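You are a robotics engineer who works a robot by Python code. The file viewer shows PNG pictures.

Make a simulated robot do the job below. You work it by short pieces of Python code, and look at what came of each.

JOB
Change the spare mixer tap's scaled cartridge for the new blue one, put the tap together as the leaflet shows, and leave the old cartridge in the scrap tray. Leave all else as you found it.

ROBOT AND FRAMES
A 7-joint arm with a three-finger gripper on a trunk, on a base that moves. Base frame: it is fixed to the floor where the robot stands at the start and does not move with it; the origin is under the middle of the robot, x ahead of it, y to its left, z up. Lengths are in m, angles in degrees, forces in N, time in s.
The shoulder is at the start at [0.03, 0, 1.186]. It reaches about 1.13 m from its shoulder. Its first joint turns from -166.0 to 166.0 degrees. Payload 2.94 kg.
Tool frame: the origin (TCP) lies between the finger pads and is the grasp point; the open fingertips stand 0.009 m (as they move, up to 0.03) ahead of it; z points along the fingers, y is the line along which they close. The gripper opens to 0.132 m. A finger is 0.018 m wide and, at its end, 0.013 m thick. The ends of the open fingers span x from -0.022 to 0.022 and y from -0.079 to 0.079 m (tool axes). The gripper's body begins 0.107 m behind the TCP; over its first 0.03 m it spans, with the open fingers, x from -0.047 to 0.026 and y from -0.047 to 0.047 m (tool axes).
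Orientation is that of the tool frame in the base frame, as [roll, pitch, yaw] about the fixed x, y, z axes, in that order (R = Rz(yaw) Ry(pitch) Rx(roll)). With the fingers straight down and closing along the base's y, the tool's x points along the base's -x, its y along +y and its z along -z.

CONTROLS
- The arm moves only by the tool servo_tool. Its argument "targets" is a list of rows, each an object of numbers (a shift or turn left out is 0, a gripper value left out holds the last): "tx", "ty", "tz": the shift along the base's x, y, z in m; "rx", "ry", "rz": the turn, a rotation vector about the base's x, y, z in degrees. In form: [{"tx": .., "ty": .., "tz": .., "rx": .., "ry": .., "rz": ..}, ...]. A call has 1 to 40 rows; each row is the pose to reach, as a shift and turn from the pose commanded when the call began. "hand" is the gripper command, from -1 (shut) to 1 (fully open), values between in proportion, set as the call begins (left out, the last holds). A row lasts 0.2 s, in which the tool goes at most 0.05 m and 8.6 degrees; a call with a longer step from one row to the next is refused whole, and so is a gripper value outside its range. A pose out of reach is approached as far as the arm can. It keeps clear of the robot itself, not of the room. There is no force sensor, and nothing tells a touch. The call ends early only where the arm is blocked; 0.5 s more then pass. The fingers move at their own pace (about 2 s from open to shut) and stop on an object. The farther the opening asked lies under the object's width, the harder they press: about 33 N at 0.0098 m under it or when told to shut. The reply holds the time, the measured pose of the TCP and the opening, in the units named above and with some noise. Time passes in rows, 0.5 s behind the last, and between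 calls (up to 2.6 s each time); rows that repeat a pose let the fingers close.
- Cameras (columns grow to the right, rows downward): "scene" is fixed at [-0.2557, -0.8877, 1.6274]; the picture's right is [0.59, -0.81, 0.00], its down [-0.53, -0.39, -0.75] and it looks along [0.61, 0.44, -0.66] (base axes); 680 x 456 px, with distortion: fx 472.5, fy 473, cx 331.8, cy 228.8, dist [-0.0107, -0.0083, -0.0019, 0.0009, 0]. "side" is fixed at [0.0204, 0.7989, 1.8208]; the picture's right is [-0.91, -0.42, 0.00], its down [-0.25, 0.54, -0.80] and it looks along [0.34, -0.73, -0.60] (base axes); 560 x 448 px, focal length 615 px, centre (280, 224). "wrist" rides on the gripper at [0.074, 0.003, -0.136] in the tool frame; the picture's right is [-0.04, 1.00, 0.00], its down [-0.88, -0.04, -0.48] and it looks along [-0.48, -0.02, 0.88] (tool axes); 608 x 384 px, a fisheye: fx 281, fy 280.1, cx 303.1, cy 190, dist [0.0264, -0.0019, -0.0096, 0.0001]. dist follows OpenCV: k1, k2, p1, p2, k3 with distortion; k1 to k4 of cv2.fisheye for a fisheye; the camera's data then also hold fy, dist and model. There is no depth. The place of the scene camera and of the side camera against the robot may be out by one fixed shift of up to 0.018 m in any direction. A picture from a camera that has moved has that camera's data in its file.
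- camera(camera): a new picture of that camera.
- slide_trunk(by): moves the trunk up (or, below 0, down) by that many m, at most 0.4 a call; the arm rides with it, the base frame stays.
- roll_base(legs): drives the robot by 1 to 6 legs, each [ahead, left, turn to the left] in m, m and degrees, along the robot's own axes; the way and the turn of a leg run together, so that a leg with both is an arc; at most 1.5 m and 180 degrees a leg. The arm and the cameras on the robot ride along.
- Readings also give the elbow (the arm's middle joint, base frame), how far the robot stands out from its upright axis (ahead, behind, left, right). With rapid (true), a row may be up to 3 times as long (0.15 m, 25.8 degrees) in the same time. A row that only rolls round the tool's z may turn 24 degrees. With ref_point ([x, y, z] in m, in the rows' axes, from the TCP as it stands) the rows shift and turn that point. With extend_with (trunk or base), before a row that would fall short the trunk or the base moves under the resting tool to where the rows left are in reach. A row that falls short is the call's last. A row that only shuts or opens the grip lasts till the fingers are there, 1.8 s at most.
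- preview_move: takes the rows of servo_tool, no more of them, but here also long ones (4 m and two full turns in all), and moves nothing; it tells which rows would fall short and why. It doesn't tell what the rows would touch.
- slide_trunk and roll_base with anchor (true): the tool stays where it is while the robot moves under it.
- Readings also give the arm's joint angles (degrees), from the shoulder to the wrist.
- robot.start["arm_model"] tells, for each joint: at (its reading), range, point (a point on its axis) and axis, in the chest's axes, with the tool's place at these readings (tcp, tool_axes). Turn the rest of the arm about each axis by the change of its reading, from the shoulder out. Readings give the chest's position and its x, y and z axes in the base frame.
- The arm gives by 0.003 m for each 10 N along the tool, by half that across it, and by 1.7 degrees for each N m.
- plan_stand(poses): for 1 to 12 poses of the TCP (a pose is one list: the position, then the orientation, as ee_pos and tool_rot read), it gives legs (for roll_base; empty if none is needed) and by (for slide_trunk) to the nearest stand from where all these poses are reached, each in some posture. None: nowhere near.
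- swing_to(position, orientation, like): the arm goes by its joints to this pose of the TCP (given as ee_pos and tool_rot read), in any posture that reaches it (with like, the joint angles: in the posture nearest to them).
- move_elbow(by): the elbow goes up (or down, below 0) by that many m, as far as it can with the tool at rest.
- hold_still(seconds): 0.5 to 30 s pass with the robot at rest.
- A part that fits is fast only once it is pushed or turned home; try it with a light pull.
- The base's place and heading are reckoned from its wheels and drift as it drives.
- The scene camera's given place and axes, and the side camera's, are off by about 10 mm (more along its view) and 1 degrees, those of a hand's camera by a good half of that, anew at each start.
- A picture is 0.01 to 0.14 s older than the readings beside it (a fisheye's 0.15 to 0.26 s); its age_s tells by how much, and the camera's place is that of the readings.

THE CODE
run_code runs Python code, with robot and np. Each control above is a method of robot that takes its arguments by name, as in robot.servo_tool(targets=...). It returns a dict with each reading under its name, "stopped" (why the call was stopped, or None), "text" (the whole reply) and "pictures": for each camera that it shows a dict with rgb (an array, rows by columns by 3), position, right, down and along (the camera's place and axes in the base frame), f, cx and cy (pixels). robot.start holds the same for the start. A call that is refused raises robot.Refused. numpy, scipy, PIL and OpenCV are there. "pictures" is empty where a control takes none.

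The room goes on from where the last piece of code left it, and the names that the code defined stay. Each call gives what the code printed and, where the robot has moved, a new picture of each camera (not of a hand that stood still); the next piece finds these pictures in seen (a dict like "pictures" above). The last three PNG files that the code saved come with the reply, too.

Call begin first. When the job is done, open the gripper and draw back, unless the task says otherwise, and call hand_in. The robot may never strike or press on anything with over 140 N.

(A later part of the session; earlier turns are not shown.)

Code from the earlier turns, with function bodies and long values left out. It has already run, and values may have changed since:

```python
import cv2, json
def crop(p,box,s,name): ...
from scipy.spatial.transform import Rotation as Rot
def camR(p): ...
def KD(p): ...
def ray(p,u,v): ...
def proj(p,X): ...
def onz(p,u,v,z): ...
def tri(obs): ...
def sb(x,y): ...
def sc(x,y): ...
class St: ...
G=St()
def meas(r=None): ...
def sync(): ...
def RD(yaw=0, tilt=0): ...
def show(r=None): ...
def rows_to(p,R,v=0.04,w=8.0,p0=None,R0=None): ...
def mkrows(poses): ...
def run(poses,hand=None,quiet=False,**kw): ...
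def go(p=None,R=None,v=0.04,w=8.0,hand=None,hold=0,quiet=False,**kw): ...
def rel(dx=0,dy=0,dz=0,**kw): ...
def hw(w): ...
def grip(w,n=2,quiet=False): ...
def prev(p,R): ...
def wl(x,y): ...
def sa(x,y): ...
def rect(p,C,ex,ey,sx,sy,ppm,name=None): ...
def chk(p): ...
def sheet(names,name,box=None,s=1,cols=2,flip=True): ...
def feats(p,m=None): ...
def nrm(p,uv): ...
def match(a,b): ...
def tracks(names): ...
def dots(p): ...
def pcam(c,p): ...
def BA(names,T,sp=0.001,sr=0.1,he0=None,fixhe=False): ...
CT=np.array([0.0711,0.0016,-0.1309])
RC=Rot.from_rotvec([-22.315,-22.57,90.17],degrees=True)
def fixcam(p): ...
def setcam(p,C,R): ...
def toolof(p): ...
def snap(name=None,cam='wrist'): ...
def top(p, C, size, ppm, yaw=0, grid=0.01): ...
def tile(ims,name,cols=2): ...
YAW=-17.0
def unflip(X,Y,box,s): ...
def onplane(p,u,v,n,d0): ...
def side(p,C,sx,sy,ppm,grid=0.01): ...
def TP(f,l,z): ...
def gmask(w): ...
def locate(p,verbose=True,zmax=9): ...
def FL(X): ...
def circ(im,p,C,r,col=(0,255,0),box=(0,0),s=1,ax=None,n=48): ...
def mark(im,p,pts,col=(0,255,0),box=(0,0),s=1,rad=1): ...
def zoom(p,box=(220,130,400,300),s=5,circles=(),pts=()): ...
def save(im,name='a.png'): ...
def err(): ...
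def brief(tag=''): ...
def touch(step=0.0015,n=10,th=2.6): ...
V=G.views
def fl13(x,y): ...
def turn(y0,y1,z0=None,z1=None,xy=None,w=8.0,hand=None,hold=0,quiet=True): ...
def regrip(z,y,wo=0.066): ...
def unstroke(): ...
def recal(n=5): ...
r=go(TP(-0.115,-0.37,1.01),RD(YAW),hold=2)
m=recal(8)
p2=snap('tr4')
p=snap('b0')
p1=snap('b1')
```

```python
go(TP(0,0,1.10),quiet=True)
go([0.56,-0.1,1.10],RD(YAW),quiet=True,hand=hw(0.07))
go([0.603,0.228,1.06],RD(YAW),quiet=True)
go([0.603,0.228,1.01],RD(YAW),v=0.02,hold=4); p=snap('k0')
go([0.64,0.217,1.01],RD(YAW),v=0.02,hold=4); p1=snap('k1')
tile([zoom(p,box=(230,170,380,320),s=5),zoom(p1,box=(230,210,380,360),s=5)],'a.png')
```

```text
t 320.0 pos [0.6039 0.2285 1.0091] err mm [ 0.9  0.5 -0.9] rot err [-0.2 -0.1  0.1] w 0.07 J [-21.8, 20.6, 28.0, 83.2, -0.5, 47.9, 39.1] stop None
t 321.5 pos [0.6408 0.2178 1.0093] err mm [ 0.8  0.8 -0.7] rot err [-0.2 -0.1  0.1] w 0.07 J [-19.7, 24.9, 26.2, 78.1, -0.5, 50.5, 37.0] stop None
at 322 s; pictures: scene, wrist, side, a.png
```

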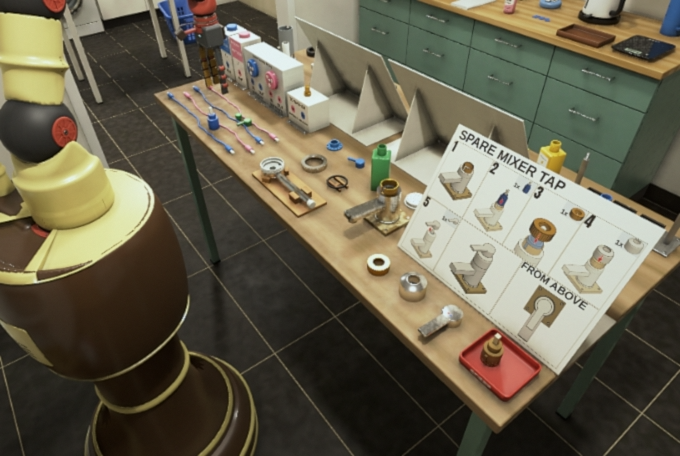

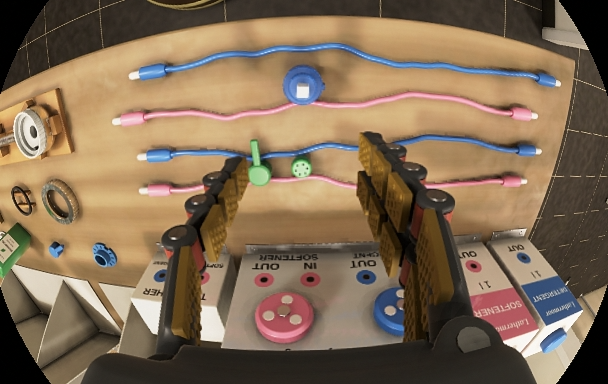

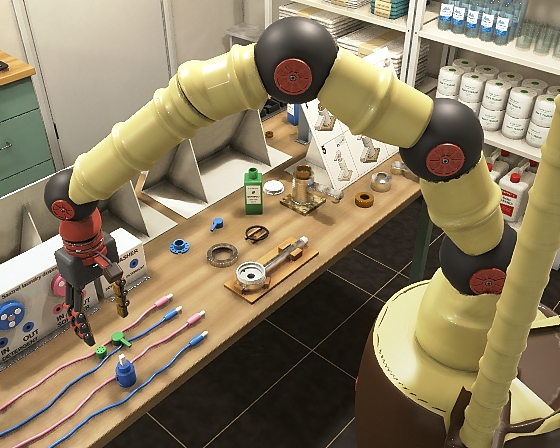

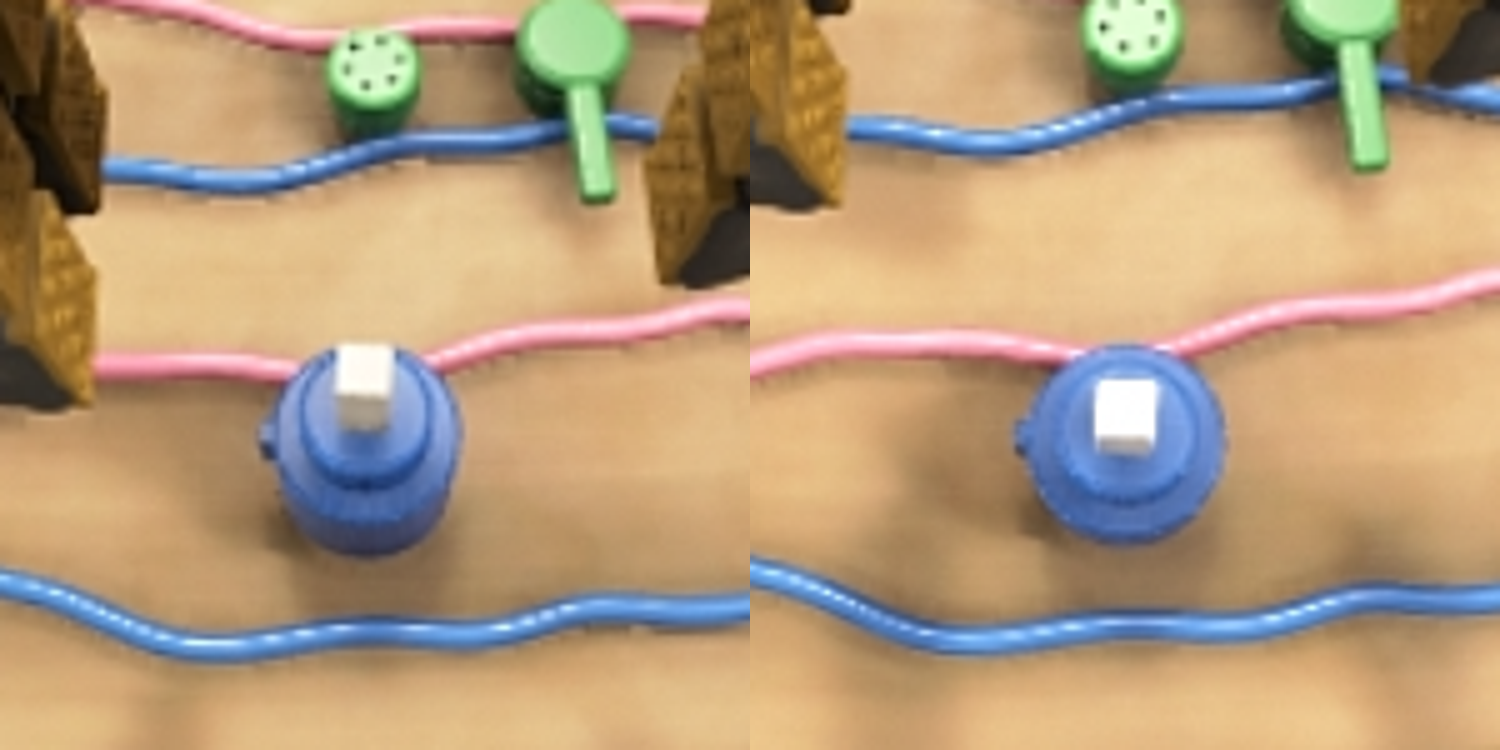

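```python
k0,k1=V['k0'],V['k1']
X,e=tri([(k0,*unflip(364,368,(230,170),5)),(k1,*unflip(1126-750,407,(230,210),5))]);print(X,e)
print(onz(k0,*unflip(364,368,(230,170),5),0.932),onz(k1,*unflip(1126-750,407,(230,210),5),0.932))
K=onz(k1,*unflip(1126-750,407,(230,210),5),0.932)
go([K[0],K[1],1.01],RD(YAW),quiet=True)
turn(YAW,-107,hold=1)
go([K[0],K[1],0.985],v=0.015,hold=4); p=snap('k2')
go([K[0]-0.011,K[1]-0.036,0.985],v=0.015,hold=4); p1=snap('k3')
tile([top(q,[K[0],K[1],z],0.06,8000,-107) for z in (0.932,0.895) for q in (k0,p,p1)],'a.png',3)
```

```text
[0.6031 0.2297 0.9268] [0.0009, 0.0009]
[0.6011 0.2294 0.932 ] [0.6026 0.2309 0.932 ]
t 327.6 pos [0.602  0.231  0.9829] err mm [-0.6  0.1 -2.1] rot err [-0.5  0.6 -0. ] w 0.07 J [-21.9, 22.4, 29.2, 82.5, -0.2, 46.2, 128.9] stop None
t 329.1 pos [0.5913 0.1955 0.9845] err mm [-0.3  0.6 -0.5] rot err [-0.5  0.6 -0. ] w 0.07 J [-19.1, 19.4, 30.4, 85.9, -0.2, 44.5, 126.2] stop None
at 329 s; pictures: scene, wrist, side, a.png
```

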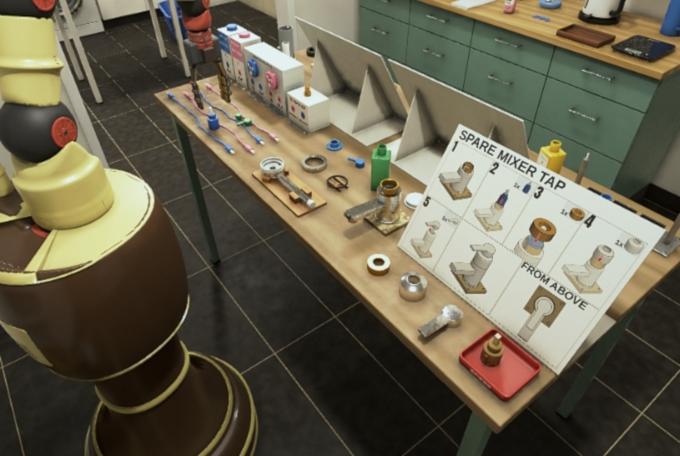

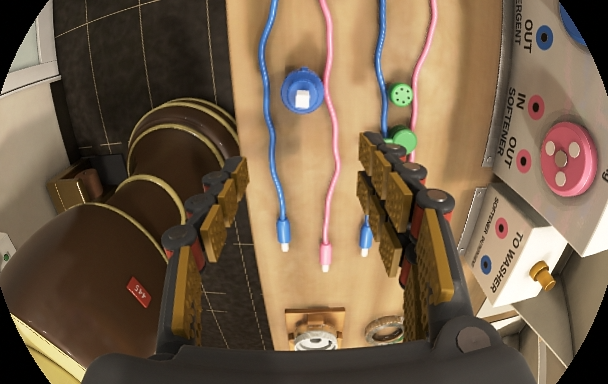

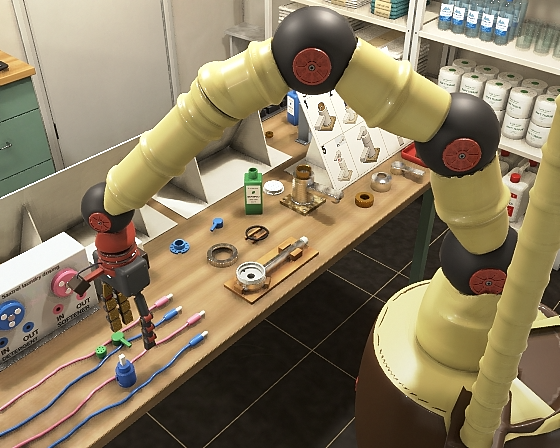

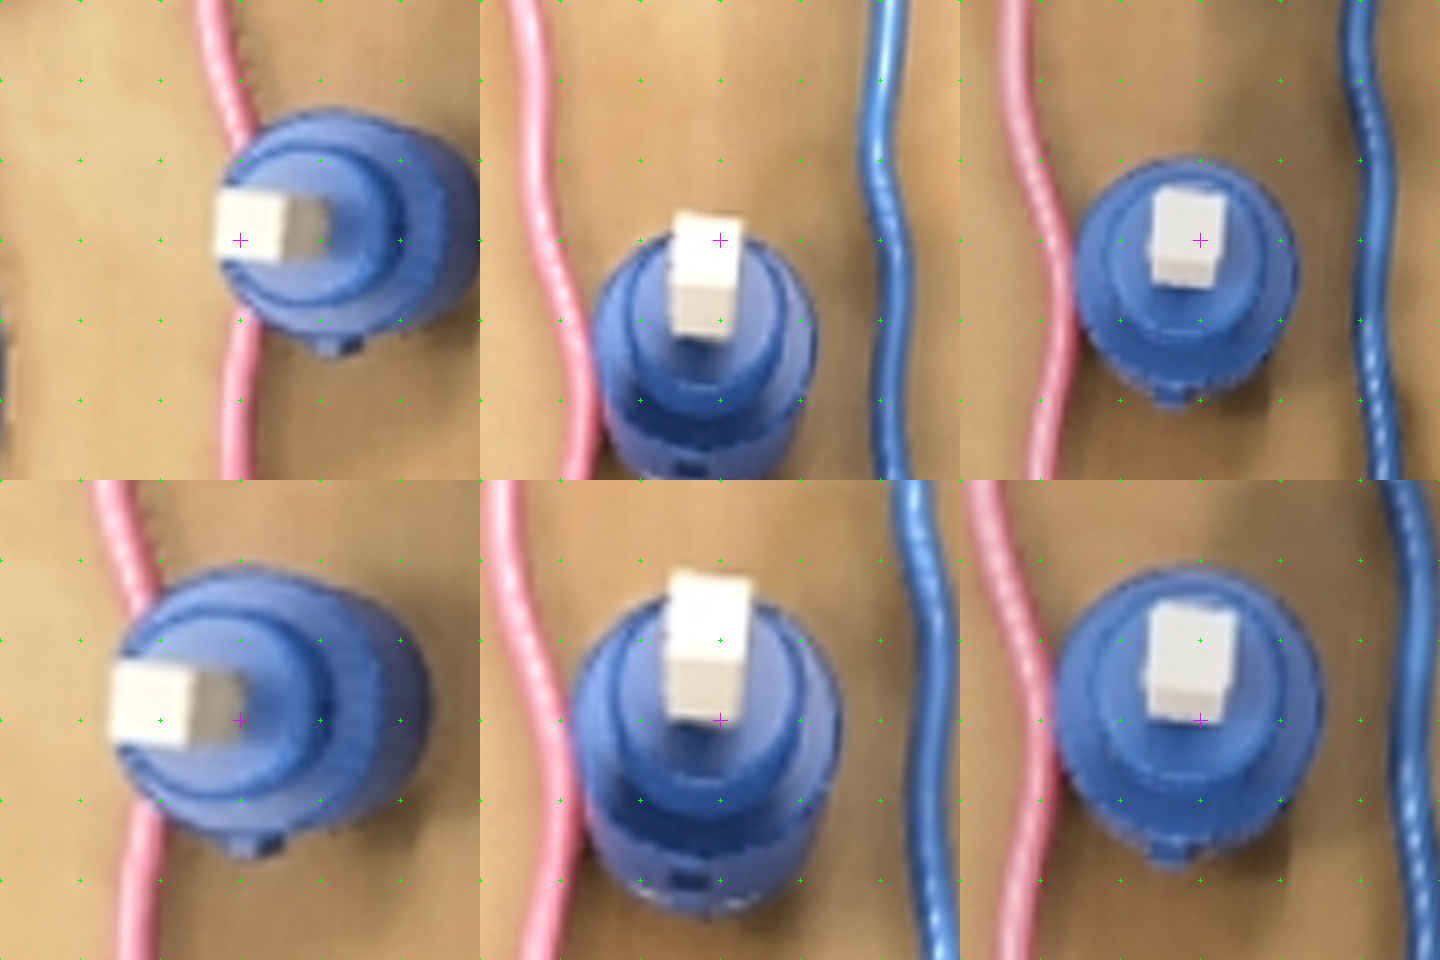

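```python
def dirs(y):
    a=np.radians(y); return np.array([np.cos(a),np.sin(a),0]),np.array([-np.sin(a),np.cos(a),0])
f_,l_=dirs(-107); K2=K+0.0015*f_+0.0015*l_; KY=-112.0
go([K2[0],K2[1],0.985],RD(KY),v=0.015,quiet=True,hand=hw(0.045))
go([K2[0],K2[1],0.955],v=0.01,hold=4); pa=snap('k4')
def intool(p):
    q=dict(p); setcam(q,CT,RC.as_matrix()); return q
def ttop(p,z,size=0.05,ppm=10000,grid=0.005):
    # view in the tool's plane z, picture up = tool -x, right = tool -y
    im=rect(intool(p),[0,0,z],[0,-1,0],[1,0,0],size,size,ppm).copy()
    n=int(size/2/grid)
    for i in range(-n,n+1):
        for j in range(-n,n+1):
            cv2.drawMarker(im,(int(round(size/2*ppm+i*grid*ppm)),int(round(size/2*ppm+j*grid*ppm))),(0,255,0) if (i or j) else (255,0,255),cv2.MARKER_CROSS,4 if (i or j) else 15,1)
    return im
go([K2[0],K2[1],0.929],v=0.008,hold=4); p=snap('k5')
tile([ttop(V['o3'],-0.004),ttop(V['o5'],-0.0027),ttop(p,0.002),ttop(V['o3'],0.033),ttop(V['o5'],0.034),ttop(p,0.039)],'a.png',3)
```

```text
t 331.7 pos [0.6017 0.2277 0.9538] err mm [-1.9 -1.3 -1.2] rot err [-0.4  0.5  0.1] w 0.0446 J [-21.7, 24.4, 30.4, 81.9, -0.2, 43.5, 133.7] stop None
t 333.4 pos [0.6046 0.2271 0.9282] err mm [ 1.  -1.9 -0.8] rot err [-0.4  0.5  0.1] w 0.0446 J [-21.7, 26.4, 31.3, 81.2, -0.2, 41.3, 133.7] stop None
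at 333 s; pictures: scene, wrist, side, a.png
```

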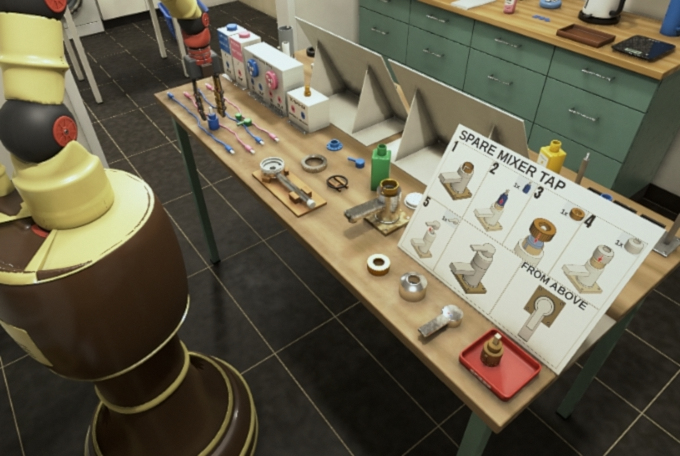

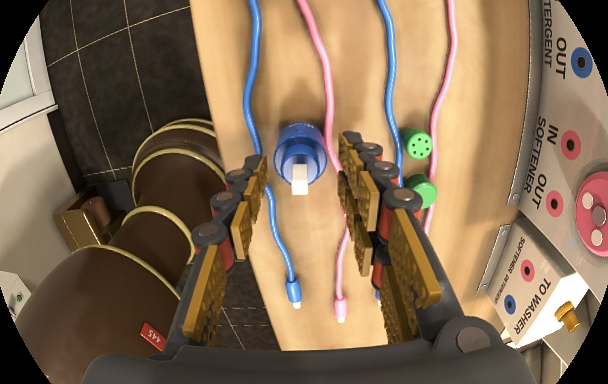

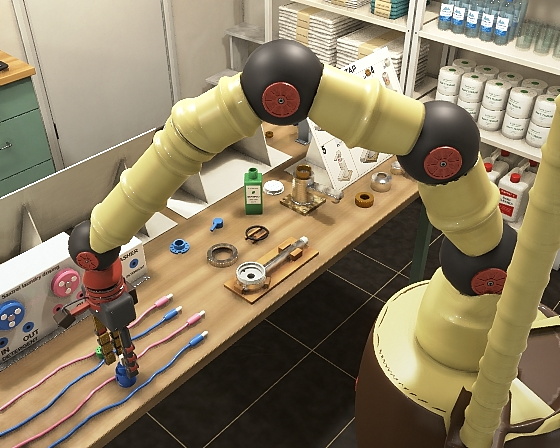

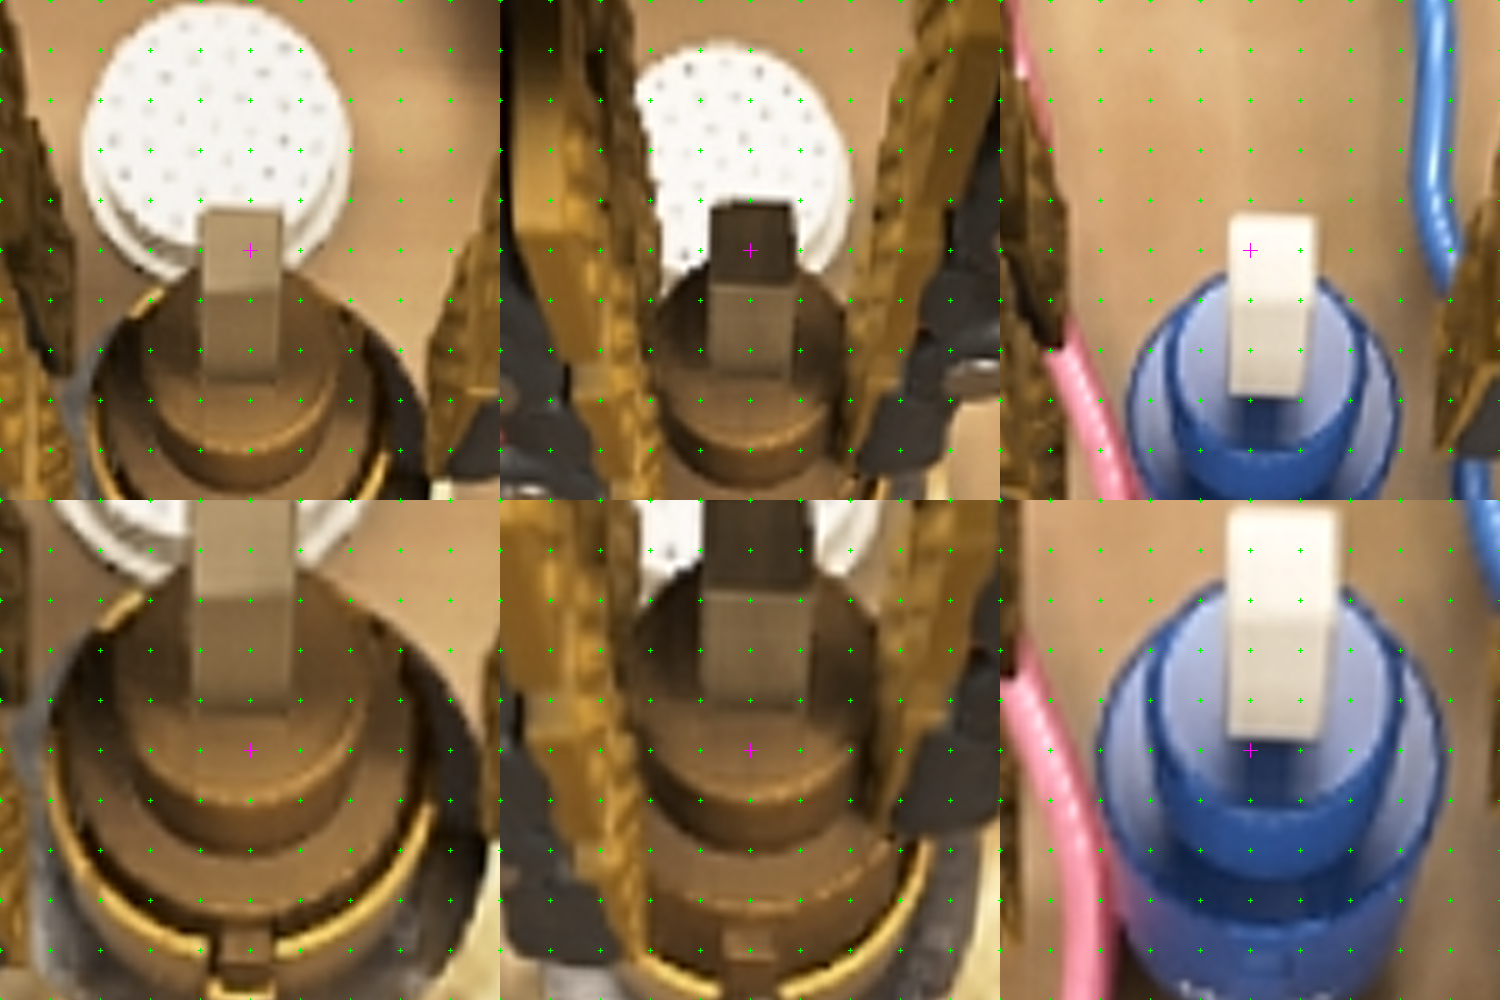

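```python
f_,l_=dirs(KY)
go(G.p-0.0018*l_-0.0007*f_,hold=1,quiet=True)
grip(0.029,3,quiet=True); p0=snap('k6'); brief()
zs=[]
for i in range(7):
    rel(dz=-0.0012,quiet=True,hold=1); brief()
    if err()[0][2]>1.3: break
G.last=robot.hold_still(seconds=0.5); p=snap('k7')
tile([ttop(V['o5'],-0.0027),ttop(p0,-0.0027),ttop(p,-0.0027),ttop(V['o5'],0.034),ttop(p0,0.034),ttop(p,0.034)],'a.png',3)
```

```text
cmd [-130.8  684.8  929. ] err [ 0.8 -1.1  0.3] rot [-0.2  0.1  0.2] w 0.029 
 cmd [-130.8  684.8  927.8] err [ 0.  -1.9 -1.9] rot [-0.2  0.1  0.2] w 0.029 
 cmd [-130.8  684.8  926.6] err [-0.7 -0.1 -0.7] rot [-0.2  0.1  0.2] w 0.029 
 cmd [-130.8  684.8  925.4] err [ 1.1 -1.1  0.8] rot [-0.2  0.1  0.2] w 0.029 
 cmd [-130.8  684.8  924.2] err [ 0.5 -0.9  2. ] rot [-0.1 -0.1  0.2] w 0.029
at 338 s; pictures: scene, wrist, side, a.png
```

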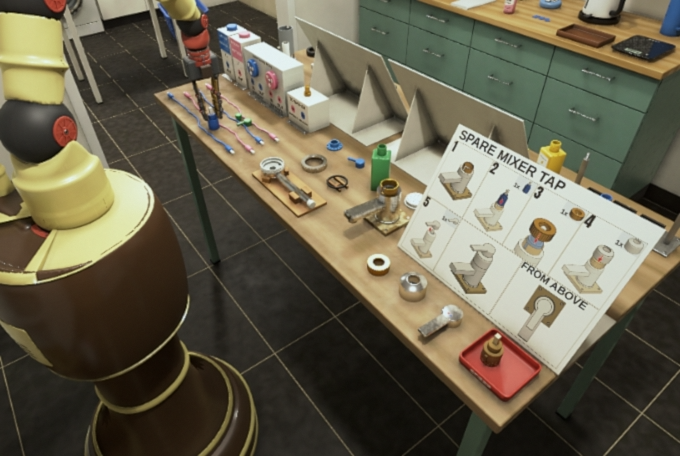

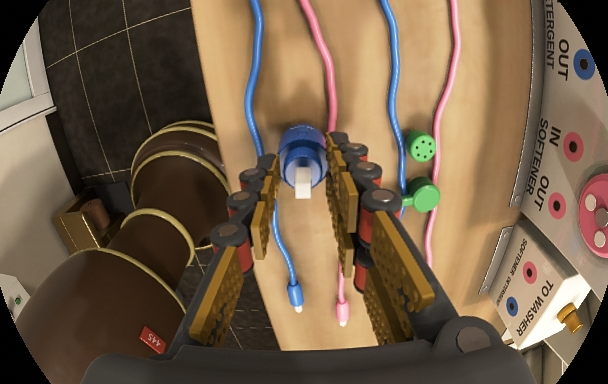

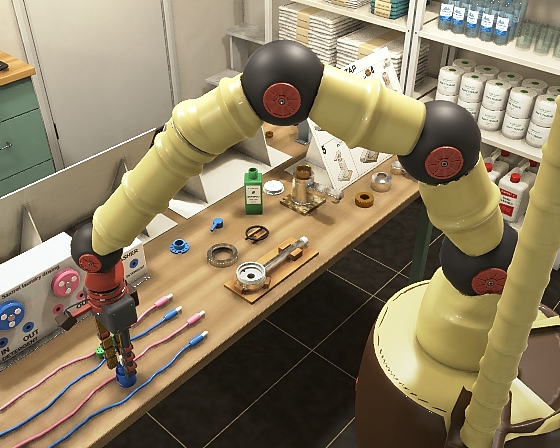

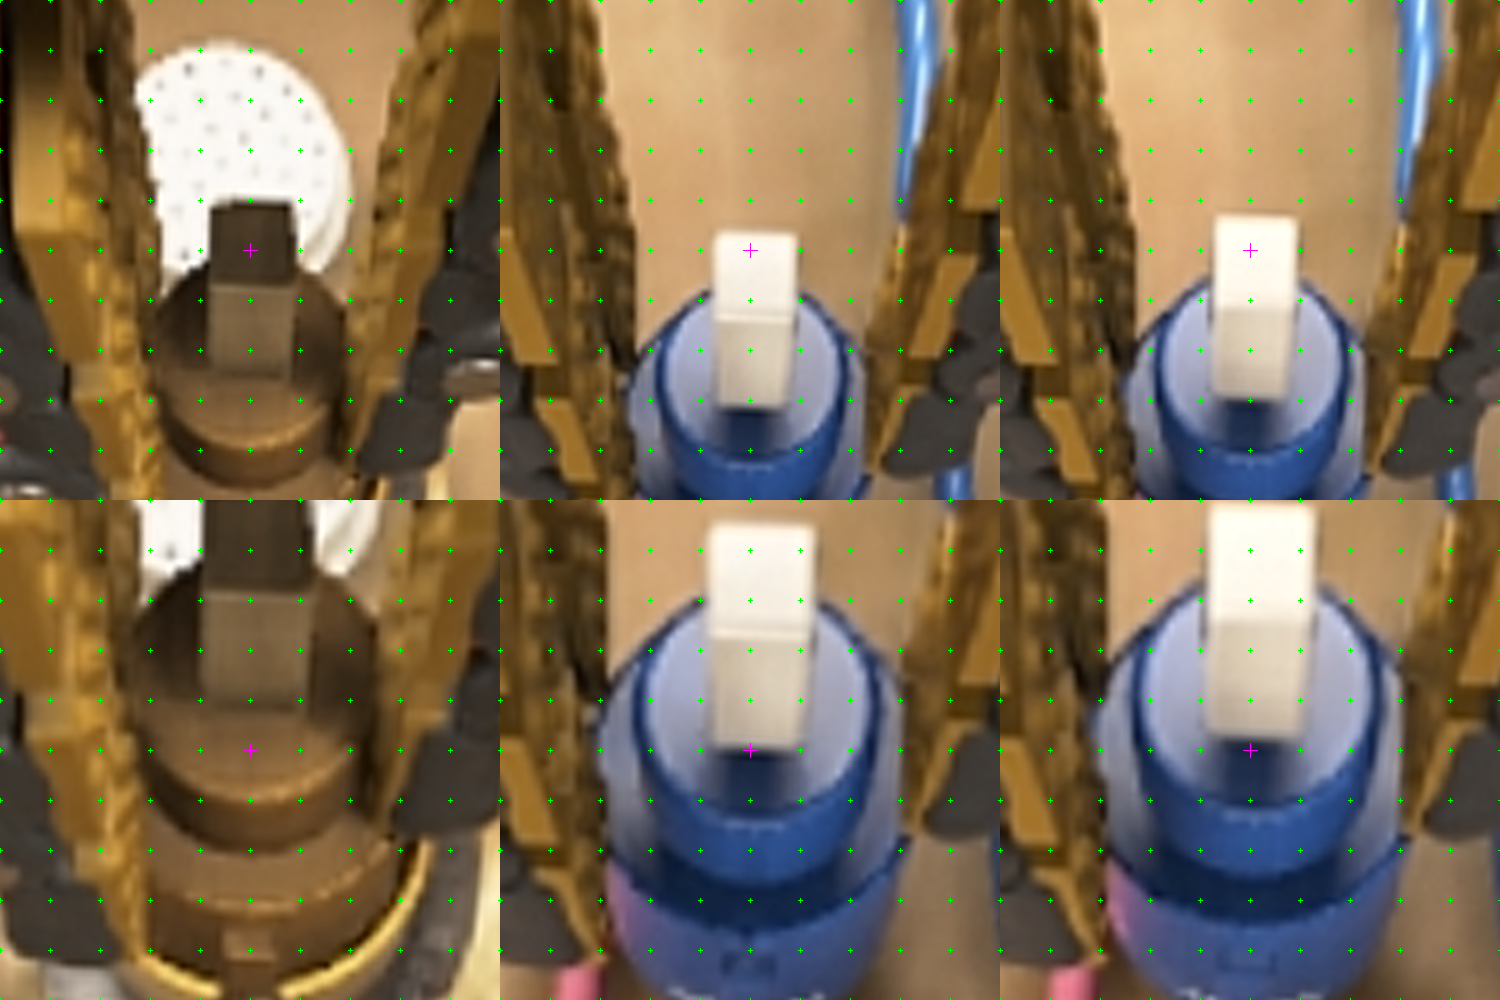

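```python
KY=-113.5
go([*G.p[:2],0.928],hold=1,quiet=True)
go(G.p-0.0009*f_-0.0002*l_,RD(KY),hold=1,quiet=True)
go([*G.p[:2],0.9268],hold=2,quiet=True); brief()
grip(0.0,5,quiet=True); brief(); p0=snap('k8')
go([*G.p[:2],0.945],v=0.004,hold=1,quiet=True); brief()
go([*G.p[:2],1.0],v=0.015,hold=3,quiet=True); brief(); p=snap('k9')
tile([ttop(V['oz1065'],-0.0027),ttop(p0,-0.0027),ttop(p,-0.0027),ttop(V['oz1065'],0.04,0.06,8333),ttop(p0,0.04,0.06,8333),ttop(p,0.04,0.06,8333)],'a.png',3)
```

```text
cmd [-130.9  685.7  926.8] err [ 1.2 -0.3  0. ] rot [-0.3  0.1  0.1] w 0.029 
 cmd [-130.9  685.7  926.8] err [-0.3 -1.4  0.1] rot [-0.3  0.1  0.1] w 0.0233 
 cmd [-130.9  685.7  945. ] err [ 0.2 -1.   0.3] rot [-0.3  0.1  0.1] w 0.0233 
 cmd [-130.9  685.7 1000. ] err [-0.2 -2.  -1.2] rot [-0.3  0.1  0.1] w 0.0233
at 345 s; pictures: scene, wrist, side, a.png
```

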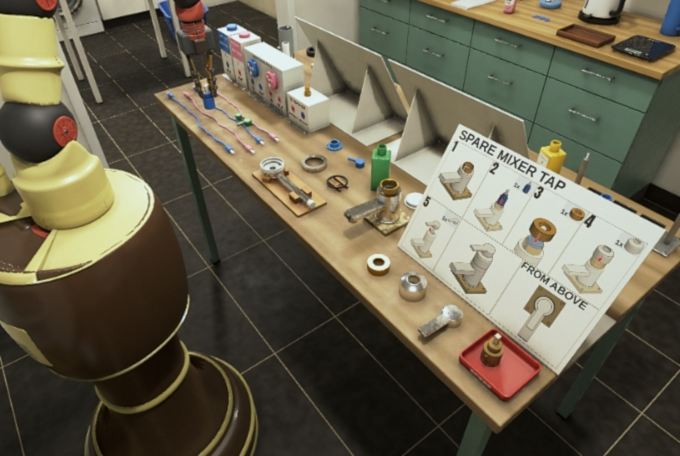

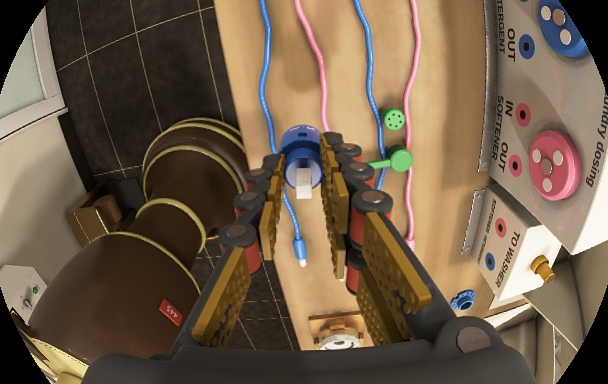

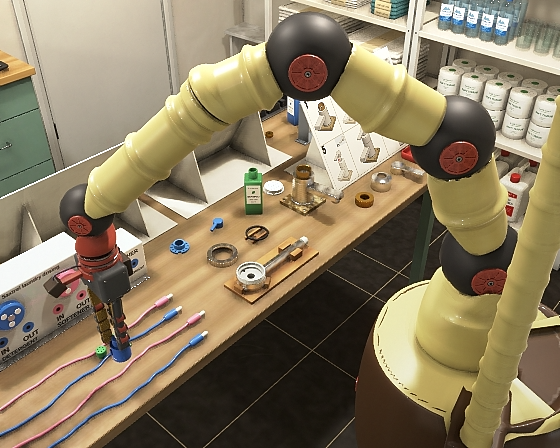

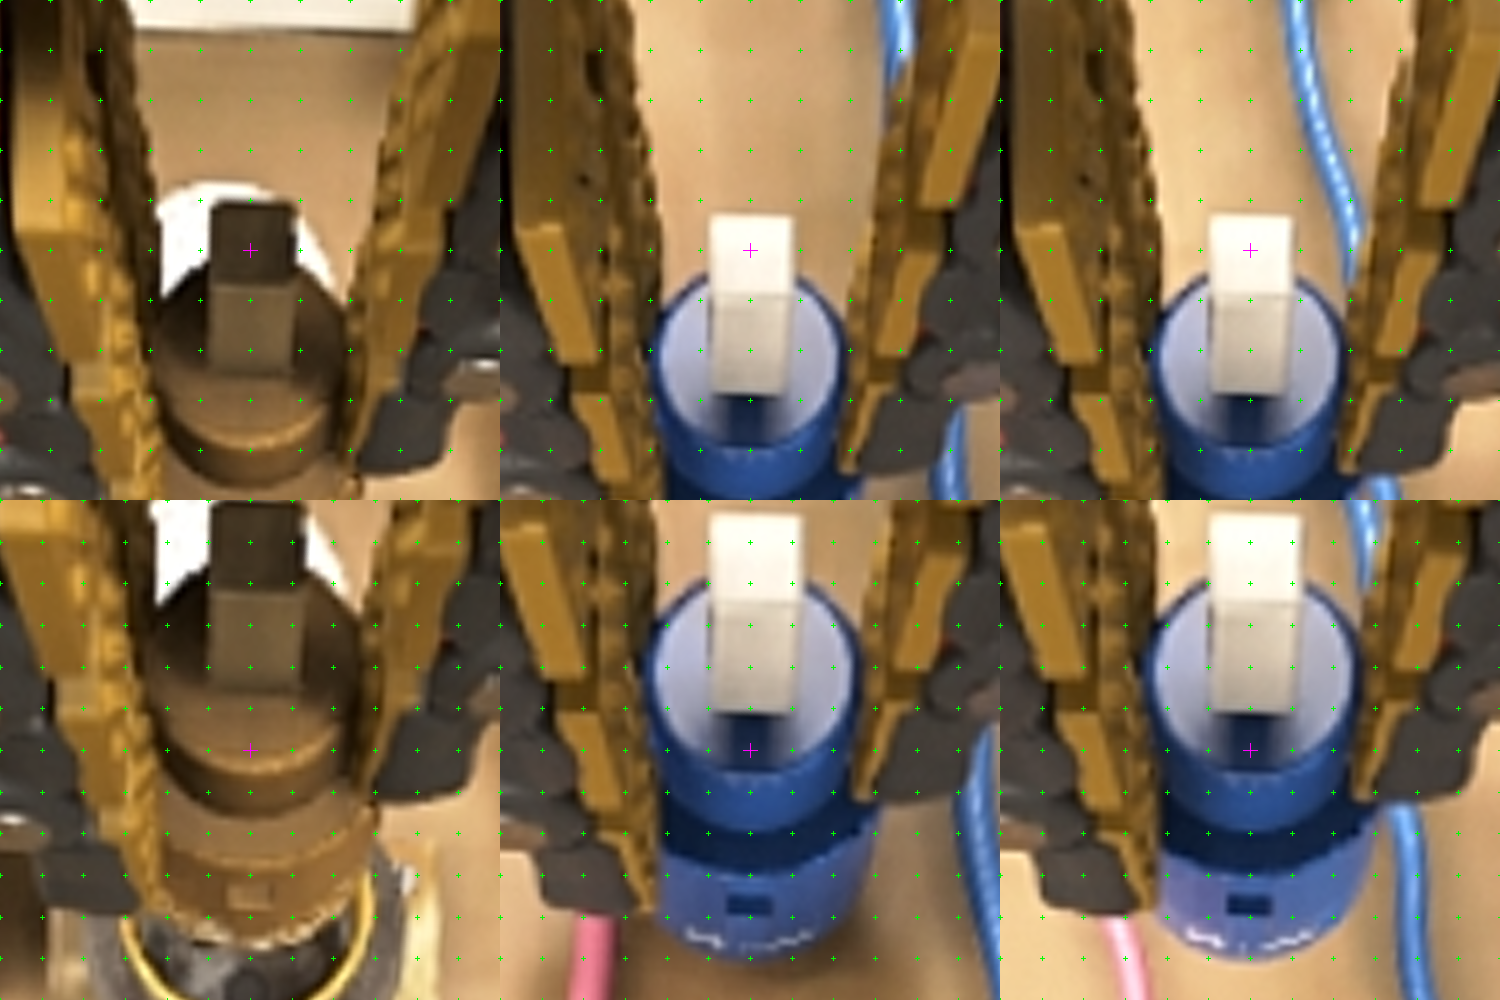

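```python
go([*G.p[:2],1.11],quiet=True); turn(KY,YAW)
go([0.55,-0.1,1.12],quiet=True)
go(TP(0,0,1.11),quiet=True)
go(TP(0,0,1.075),v=0.015,hold=2,quiet=True)
m=recal(6)
go(TP(0.0003,0,1.065),hold=4); p=snap('i0'); locate(p)
tile([zoom(q,box=(255,175,355,290),s=7) for q in (V['oz1065'],p)],'a.png')
```

```text
offset mm [ 0.15 -1.53 -0.28] deg [-0.44 -0.06 -0.  ] sd [0.68 0.75 0.97]
t 361.0 pos [ 0.5286 -0.4651  1.0643] err mm [ 1.3 -2.3 -0.7] rot err [-0.4  0.  -0. ] w 0.0233 J [43.1, 26.7, 22.5, 71.9, -0.2, 58.3, -26.1] stop None
loc n 122 / 150 med 0.41 corr [-0.02  1.37 -0.39 -0.07 -0.03 -0.18] | tool f,l,z mm [   0.5   -0.5 1064.7] cmd [   0.3   -0.  1065. ] meas [   2.2   -1.8 1064.3] rot-cmd [-0.43 -0.03  0.15]
at 361 s; pictures: scene, wrist, side, a.png
```

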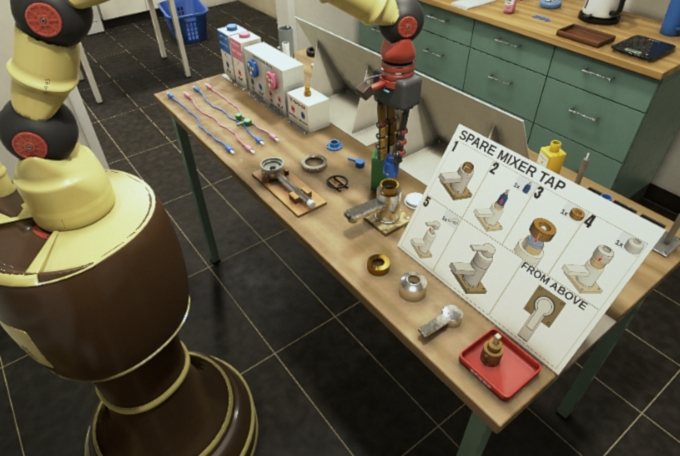

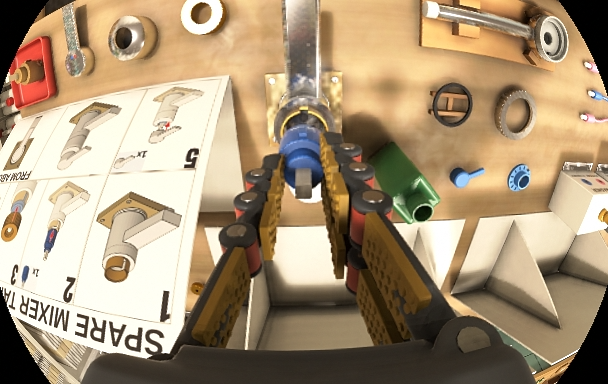

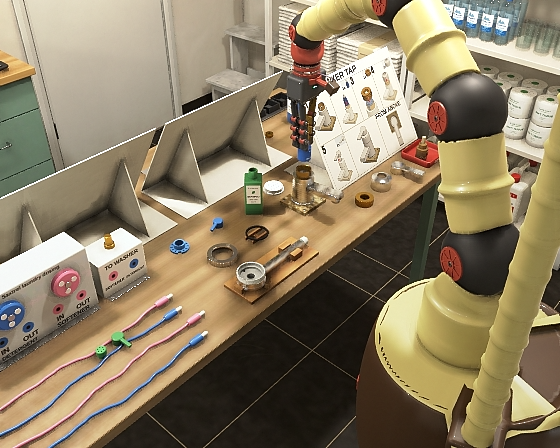

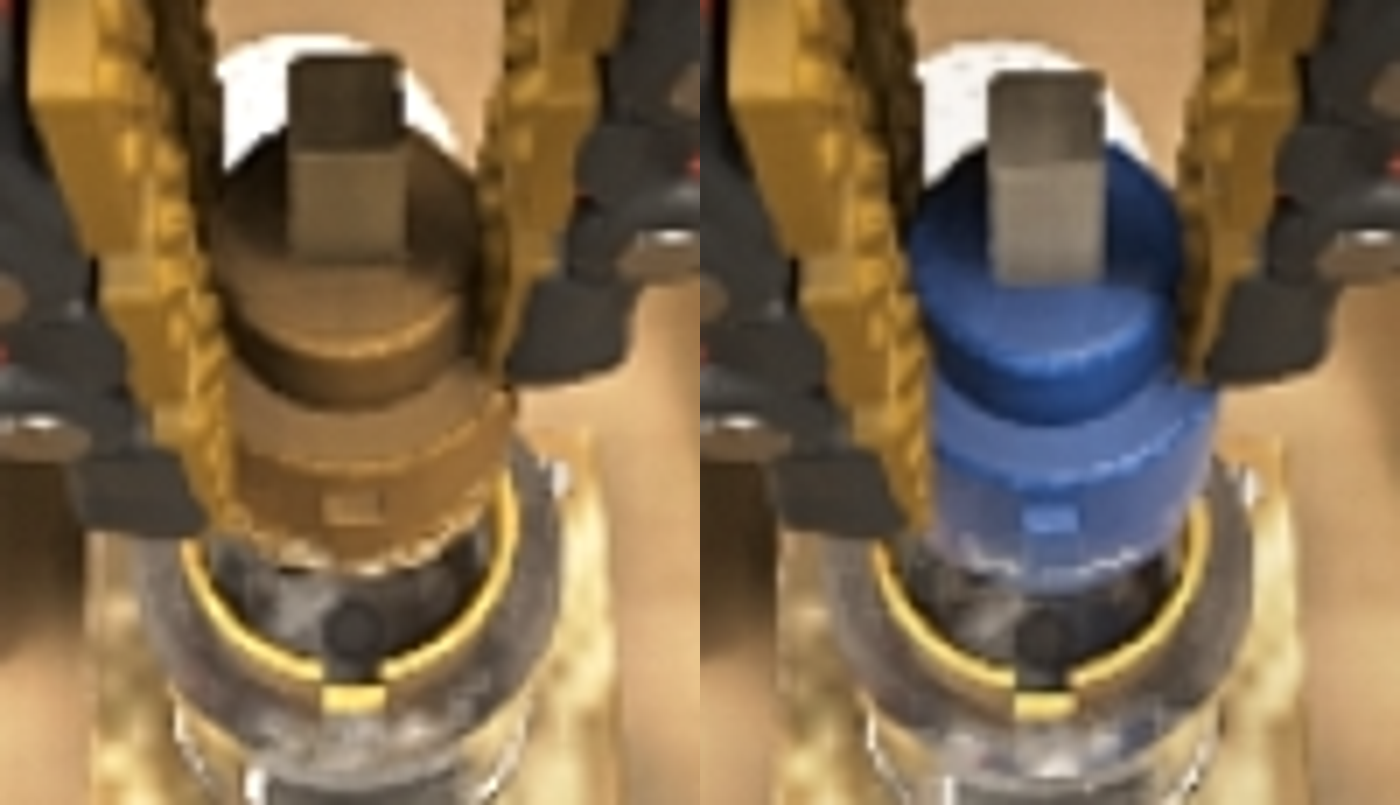

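```python
G.R=Rot.from_rotvec([-0.42,-0.05,0.05],degrees=True)*G.R
G.p=G.p+np.array([0.0,-0.0012,-0.0002])
go(TP(0.0003,-0.0005,1.045),RD(YAW),v=0.005,hold=4); p=snap('i1'); locate(p)
tile([zoom(q,box=(255,175,355,290),s=7) for q in (V['oz1045'],p)],'a.png')
```

```text
t 362.7 pos [ 0.5269 -0.4622  1.045 ] err mm [-0.2  1.1  0. ] rot err [0.1 0.4 0.1] w 0.0233 J [43.0, 27.8, 23.1, 71.8, -0.1, 57.2, -26.1] stop None
loc n 104 / 134 med 0.49 corr [ 0.66  0.7  -0.61 -0.07  0.04 -0.04] | tool f,l,z mm [  -0.3    0.4 1045.5] cmd [   0.3   -0.5 1045. ] meas [  -0.2    0.4 1045. ] rot-cmd [-0.01  0.27  0.17]
at 363 s; pictures: scene, wrist, side, a.png
```

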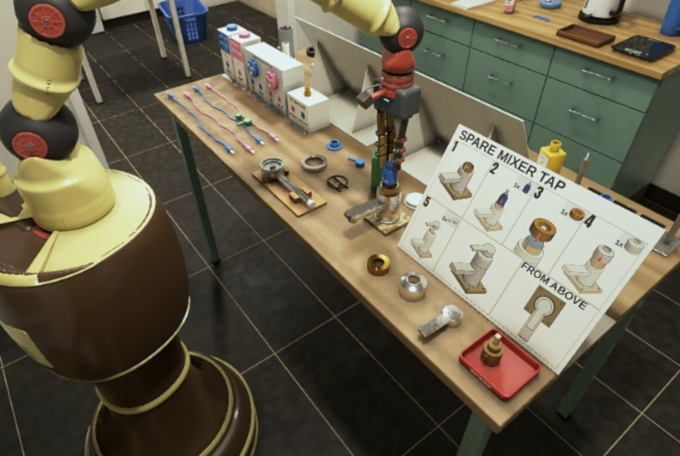

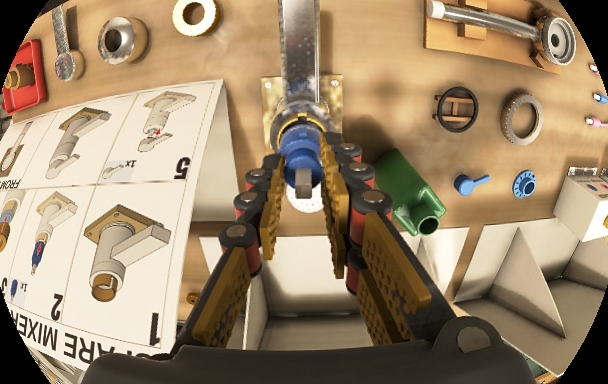

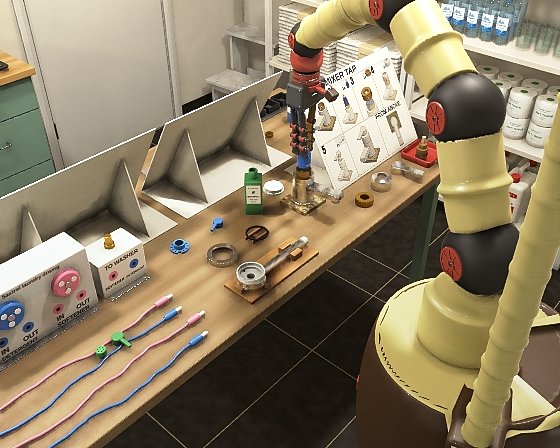

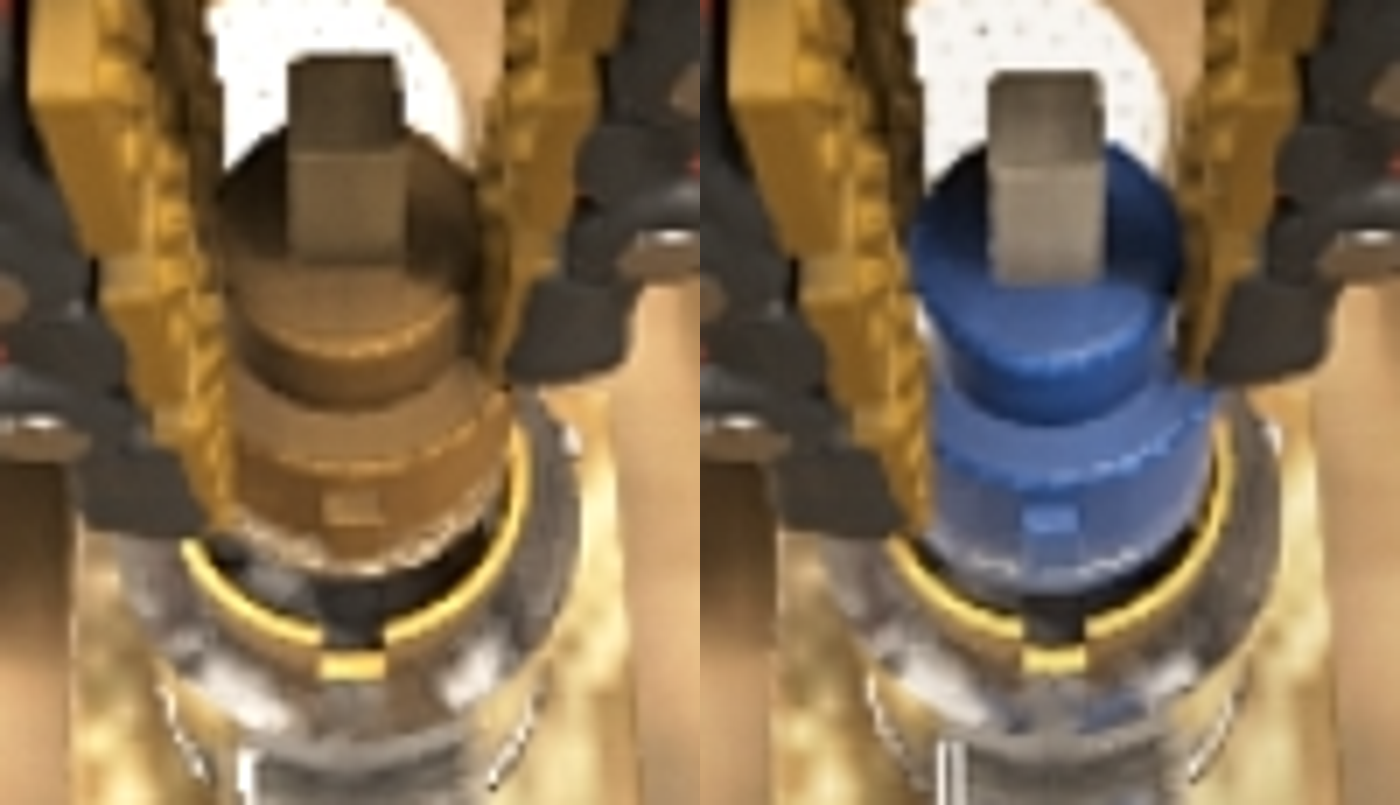

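```python
go(TP(0.0012,-0.0008,1.04),v=0.003,hold=3,quiet=True); p0=snap('i2'); locate(p0)
for i in range(6):
    rel(dz=-0.002,quiet=True,hold=1); brief()
    if err()[0][2]>2.5: break
G.last=robot.hold_still(seconds=0.5); p=snap('i3'); locate(p)
tile([zoom(q,box=(255,175,355,290),s=5.4) for q in (V['oz1030'],p0,p)],'a.png',3)
```

```text
loc n 100 / 130 med 0.59 corr [ 0.3   0.89 -0.36 -0.07  0.14 -0.02] | tool f,l,z mm [   0.7   -0.5 1040. ] cmd [   1.2   -0.8 1040. ] meas [   0.1   -1.1 1040.7] rot-cmd [0.01 0.35 0.16]
 cmd [   1.2   -0.8 1038. ] err [-1.5  0.8  0.3] rot [0.1 0.4 0.1] w 0.0233 
 cmd [   1.2   -0.8 1036. ] err [-1.   0.8  0.8] rot [0.2 0.3 0.1] w 0.0233 
 cmd [   1.2   -0.8 1034. ] err [ 0.6 -0.6 -0.6] rot [0.1 0.5 0. ] w 0.0233 
 cmd [   1.2   -0.8 1032. ] err [-1.2 -0.2  0.8] rot [0.1 0.3 0.1] w 0.0233 
 cmd [   1.2   -0.8 1030. ] err [ 0.  -0.2  0.9] rot [0.1 0.3 0.1] w 0.0233 
 cmd [   1.2   -0.8 1028. ] err [-0.6  0.9  0.3] rot [0.1 0.5 0.1] w 0.0233 
loc n 104 / 137 med 0.59 corr [-0.6  -0.09  0.01 -0.14 -0.14 -0.13] | tool f,l,z mm [   0.9    0.5 1027.6] cmd [   1.2   -0.8 1028. ] meas [   0.6    0.2 1028.3] rot-cmd [-0.04  0.39  0.17]
at 367 s; pictures: scene, wrist, side, a.png
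```

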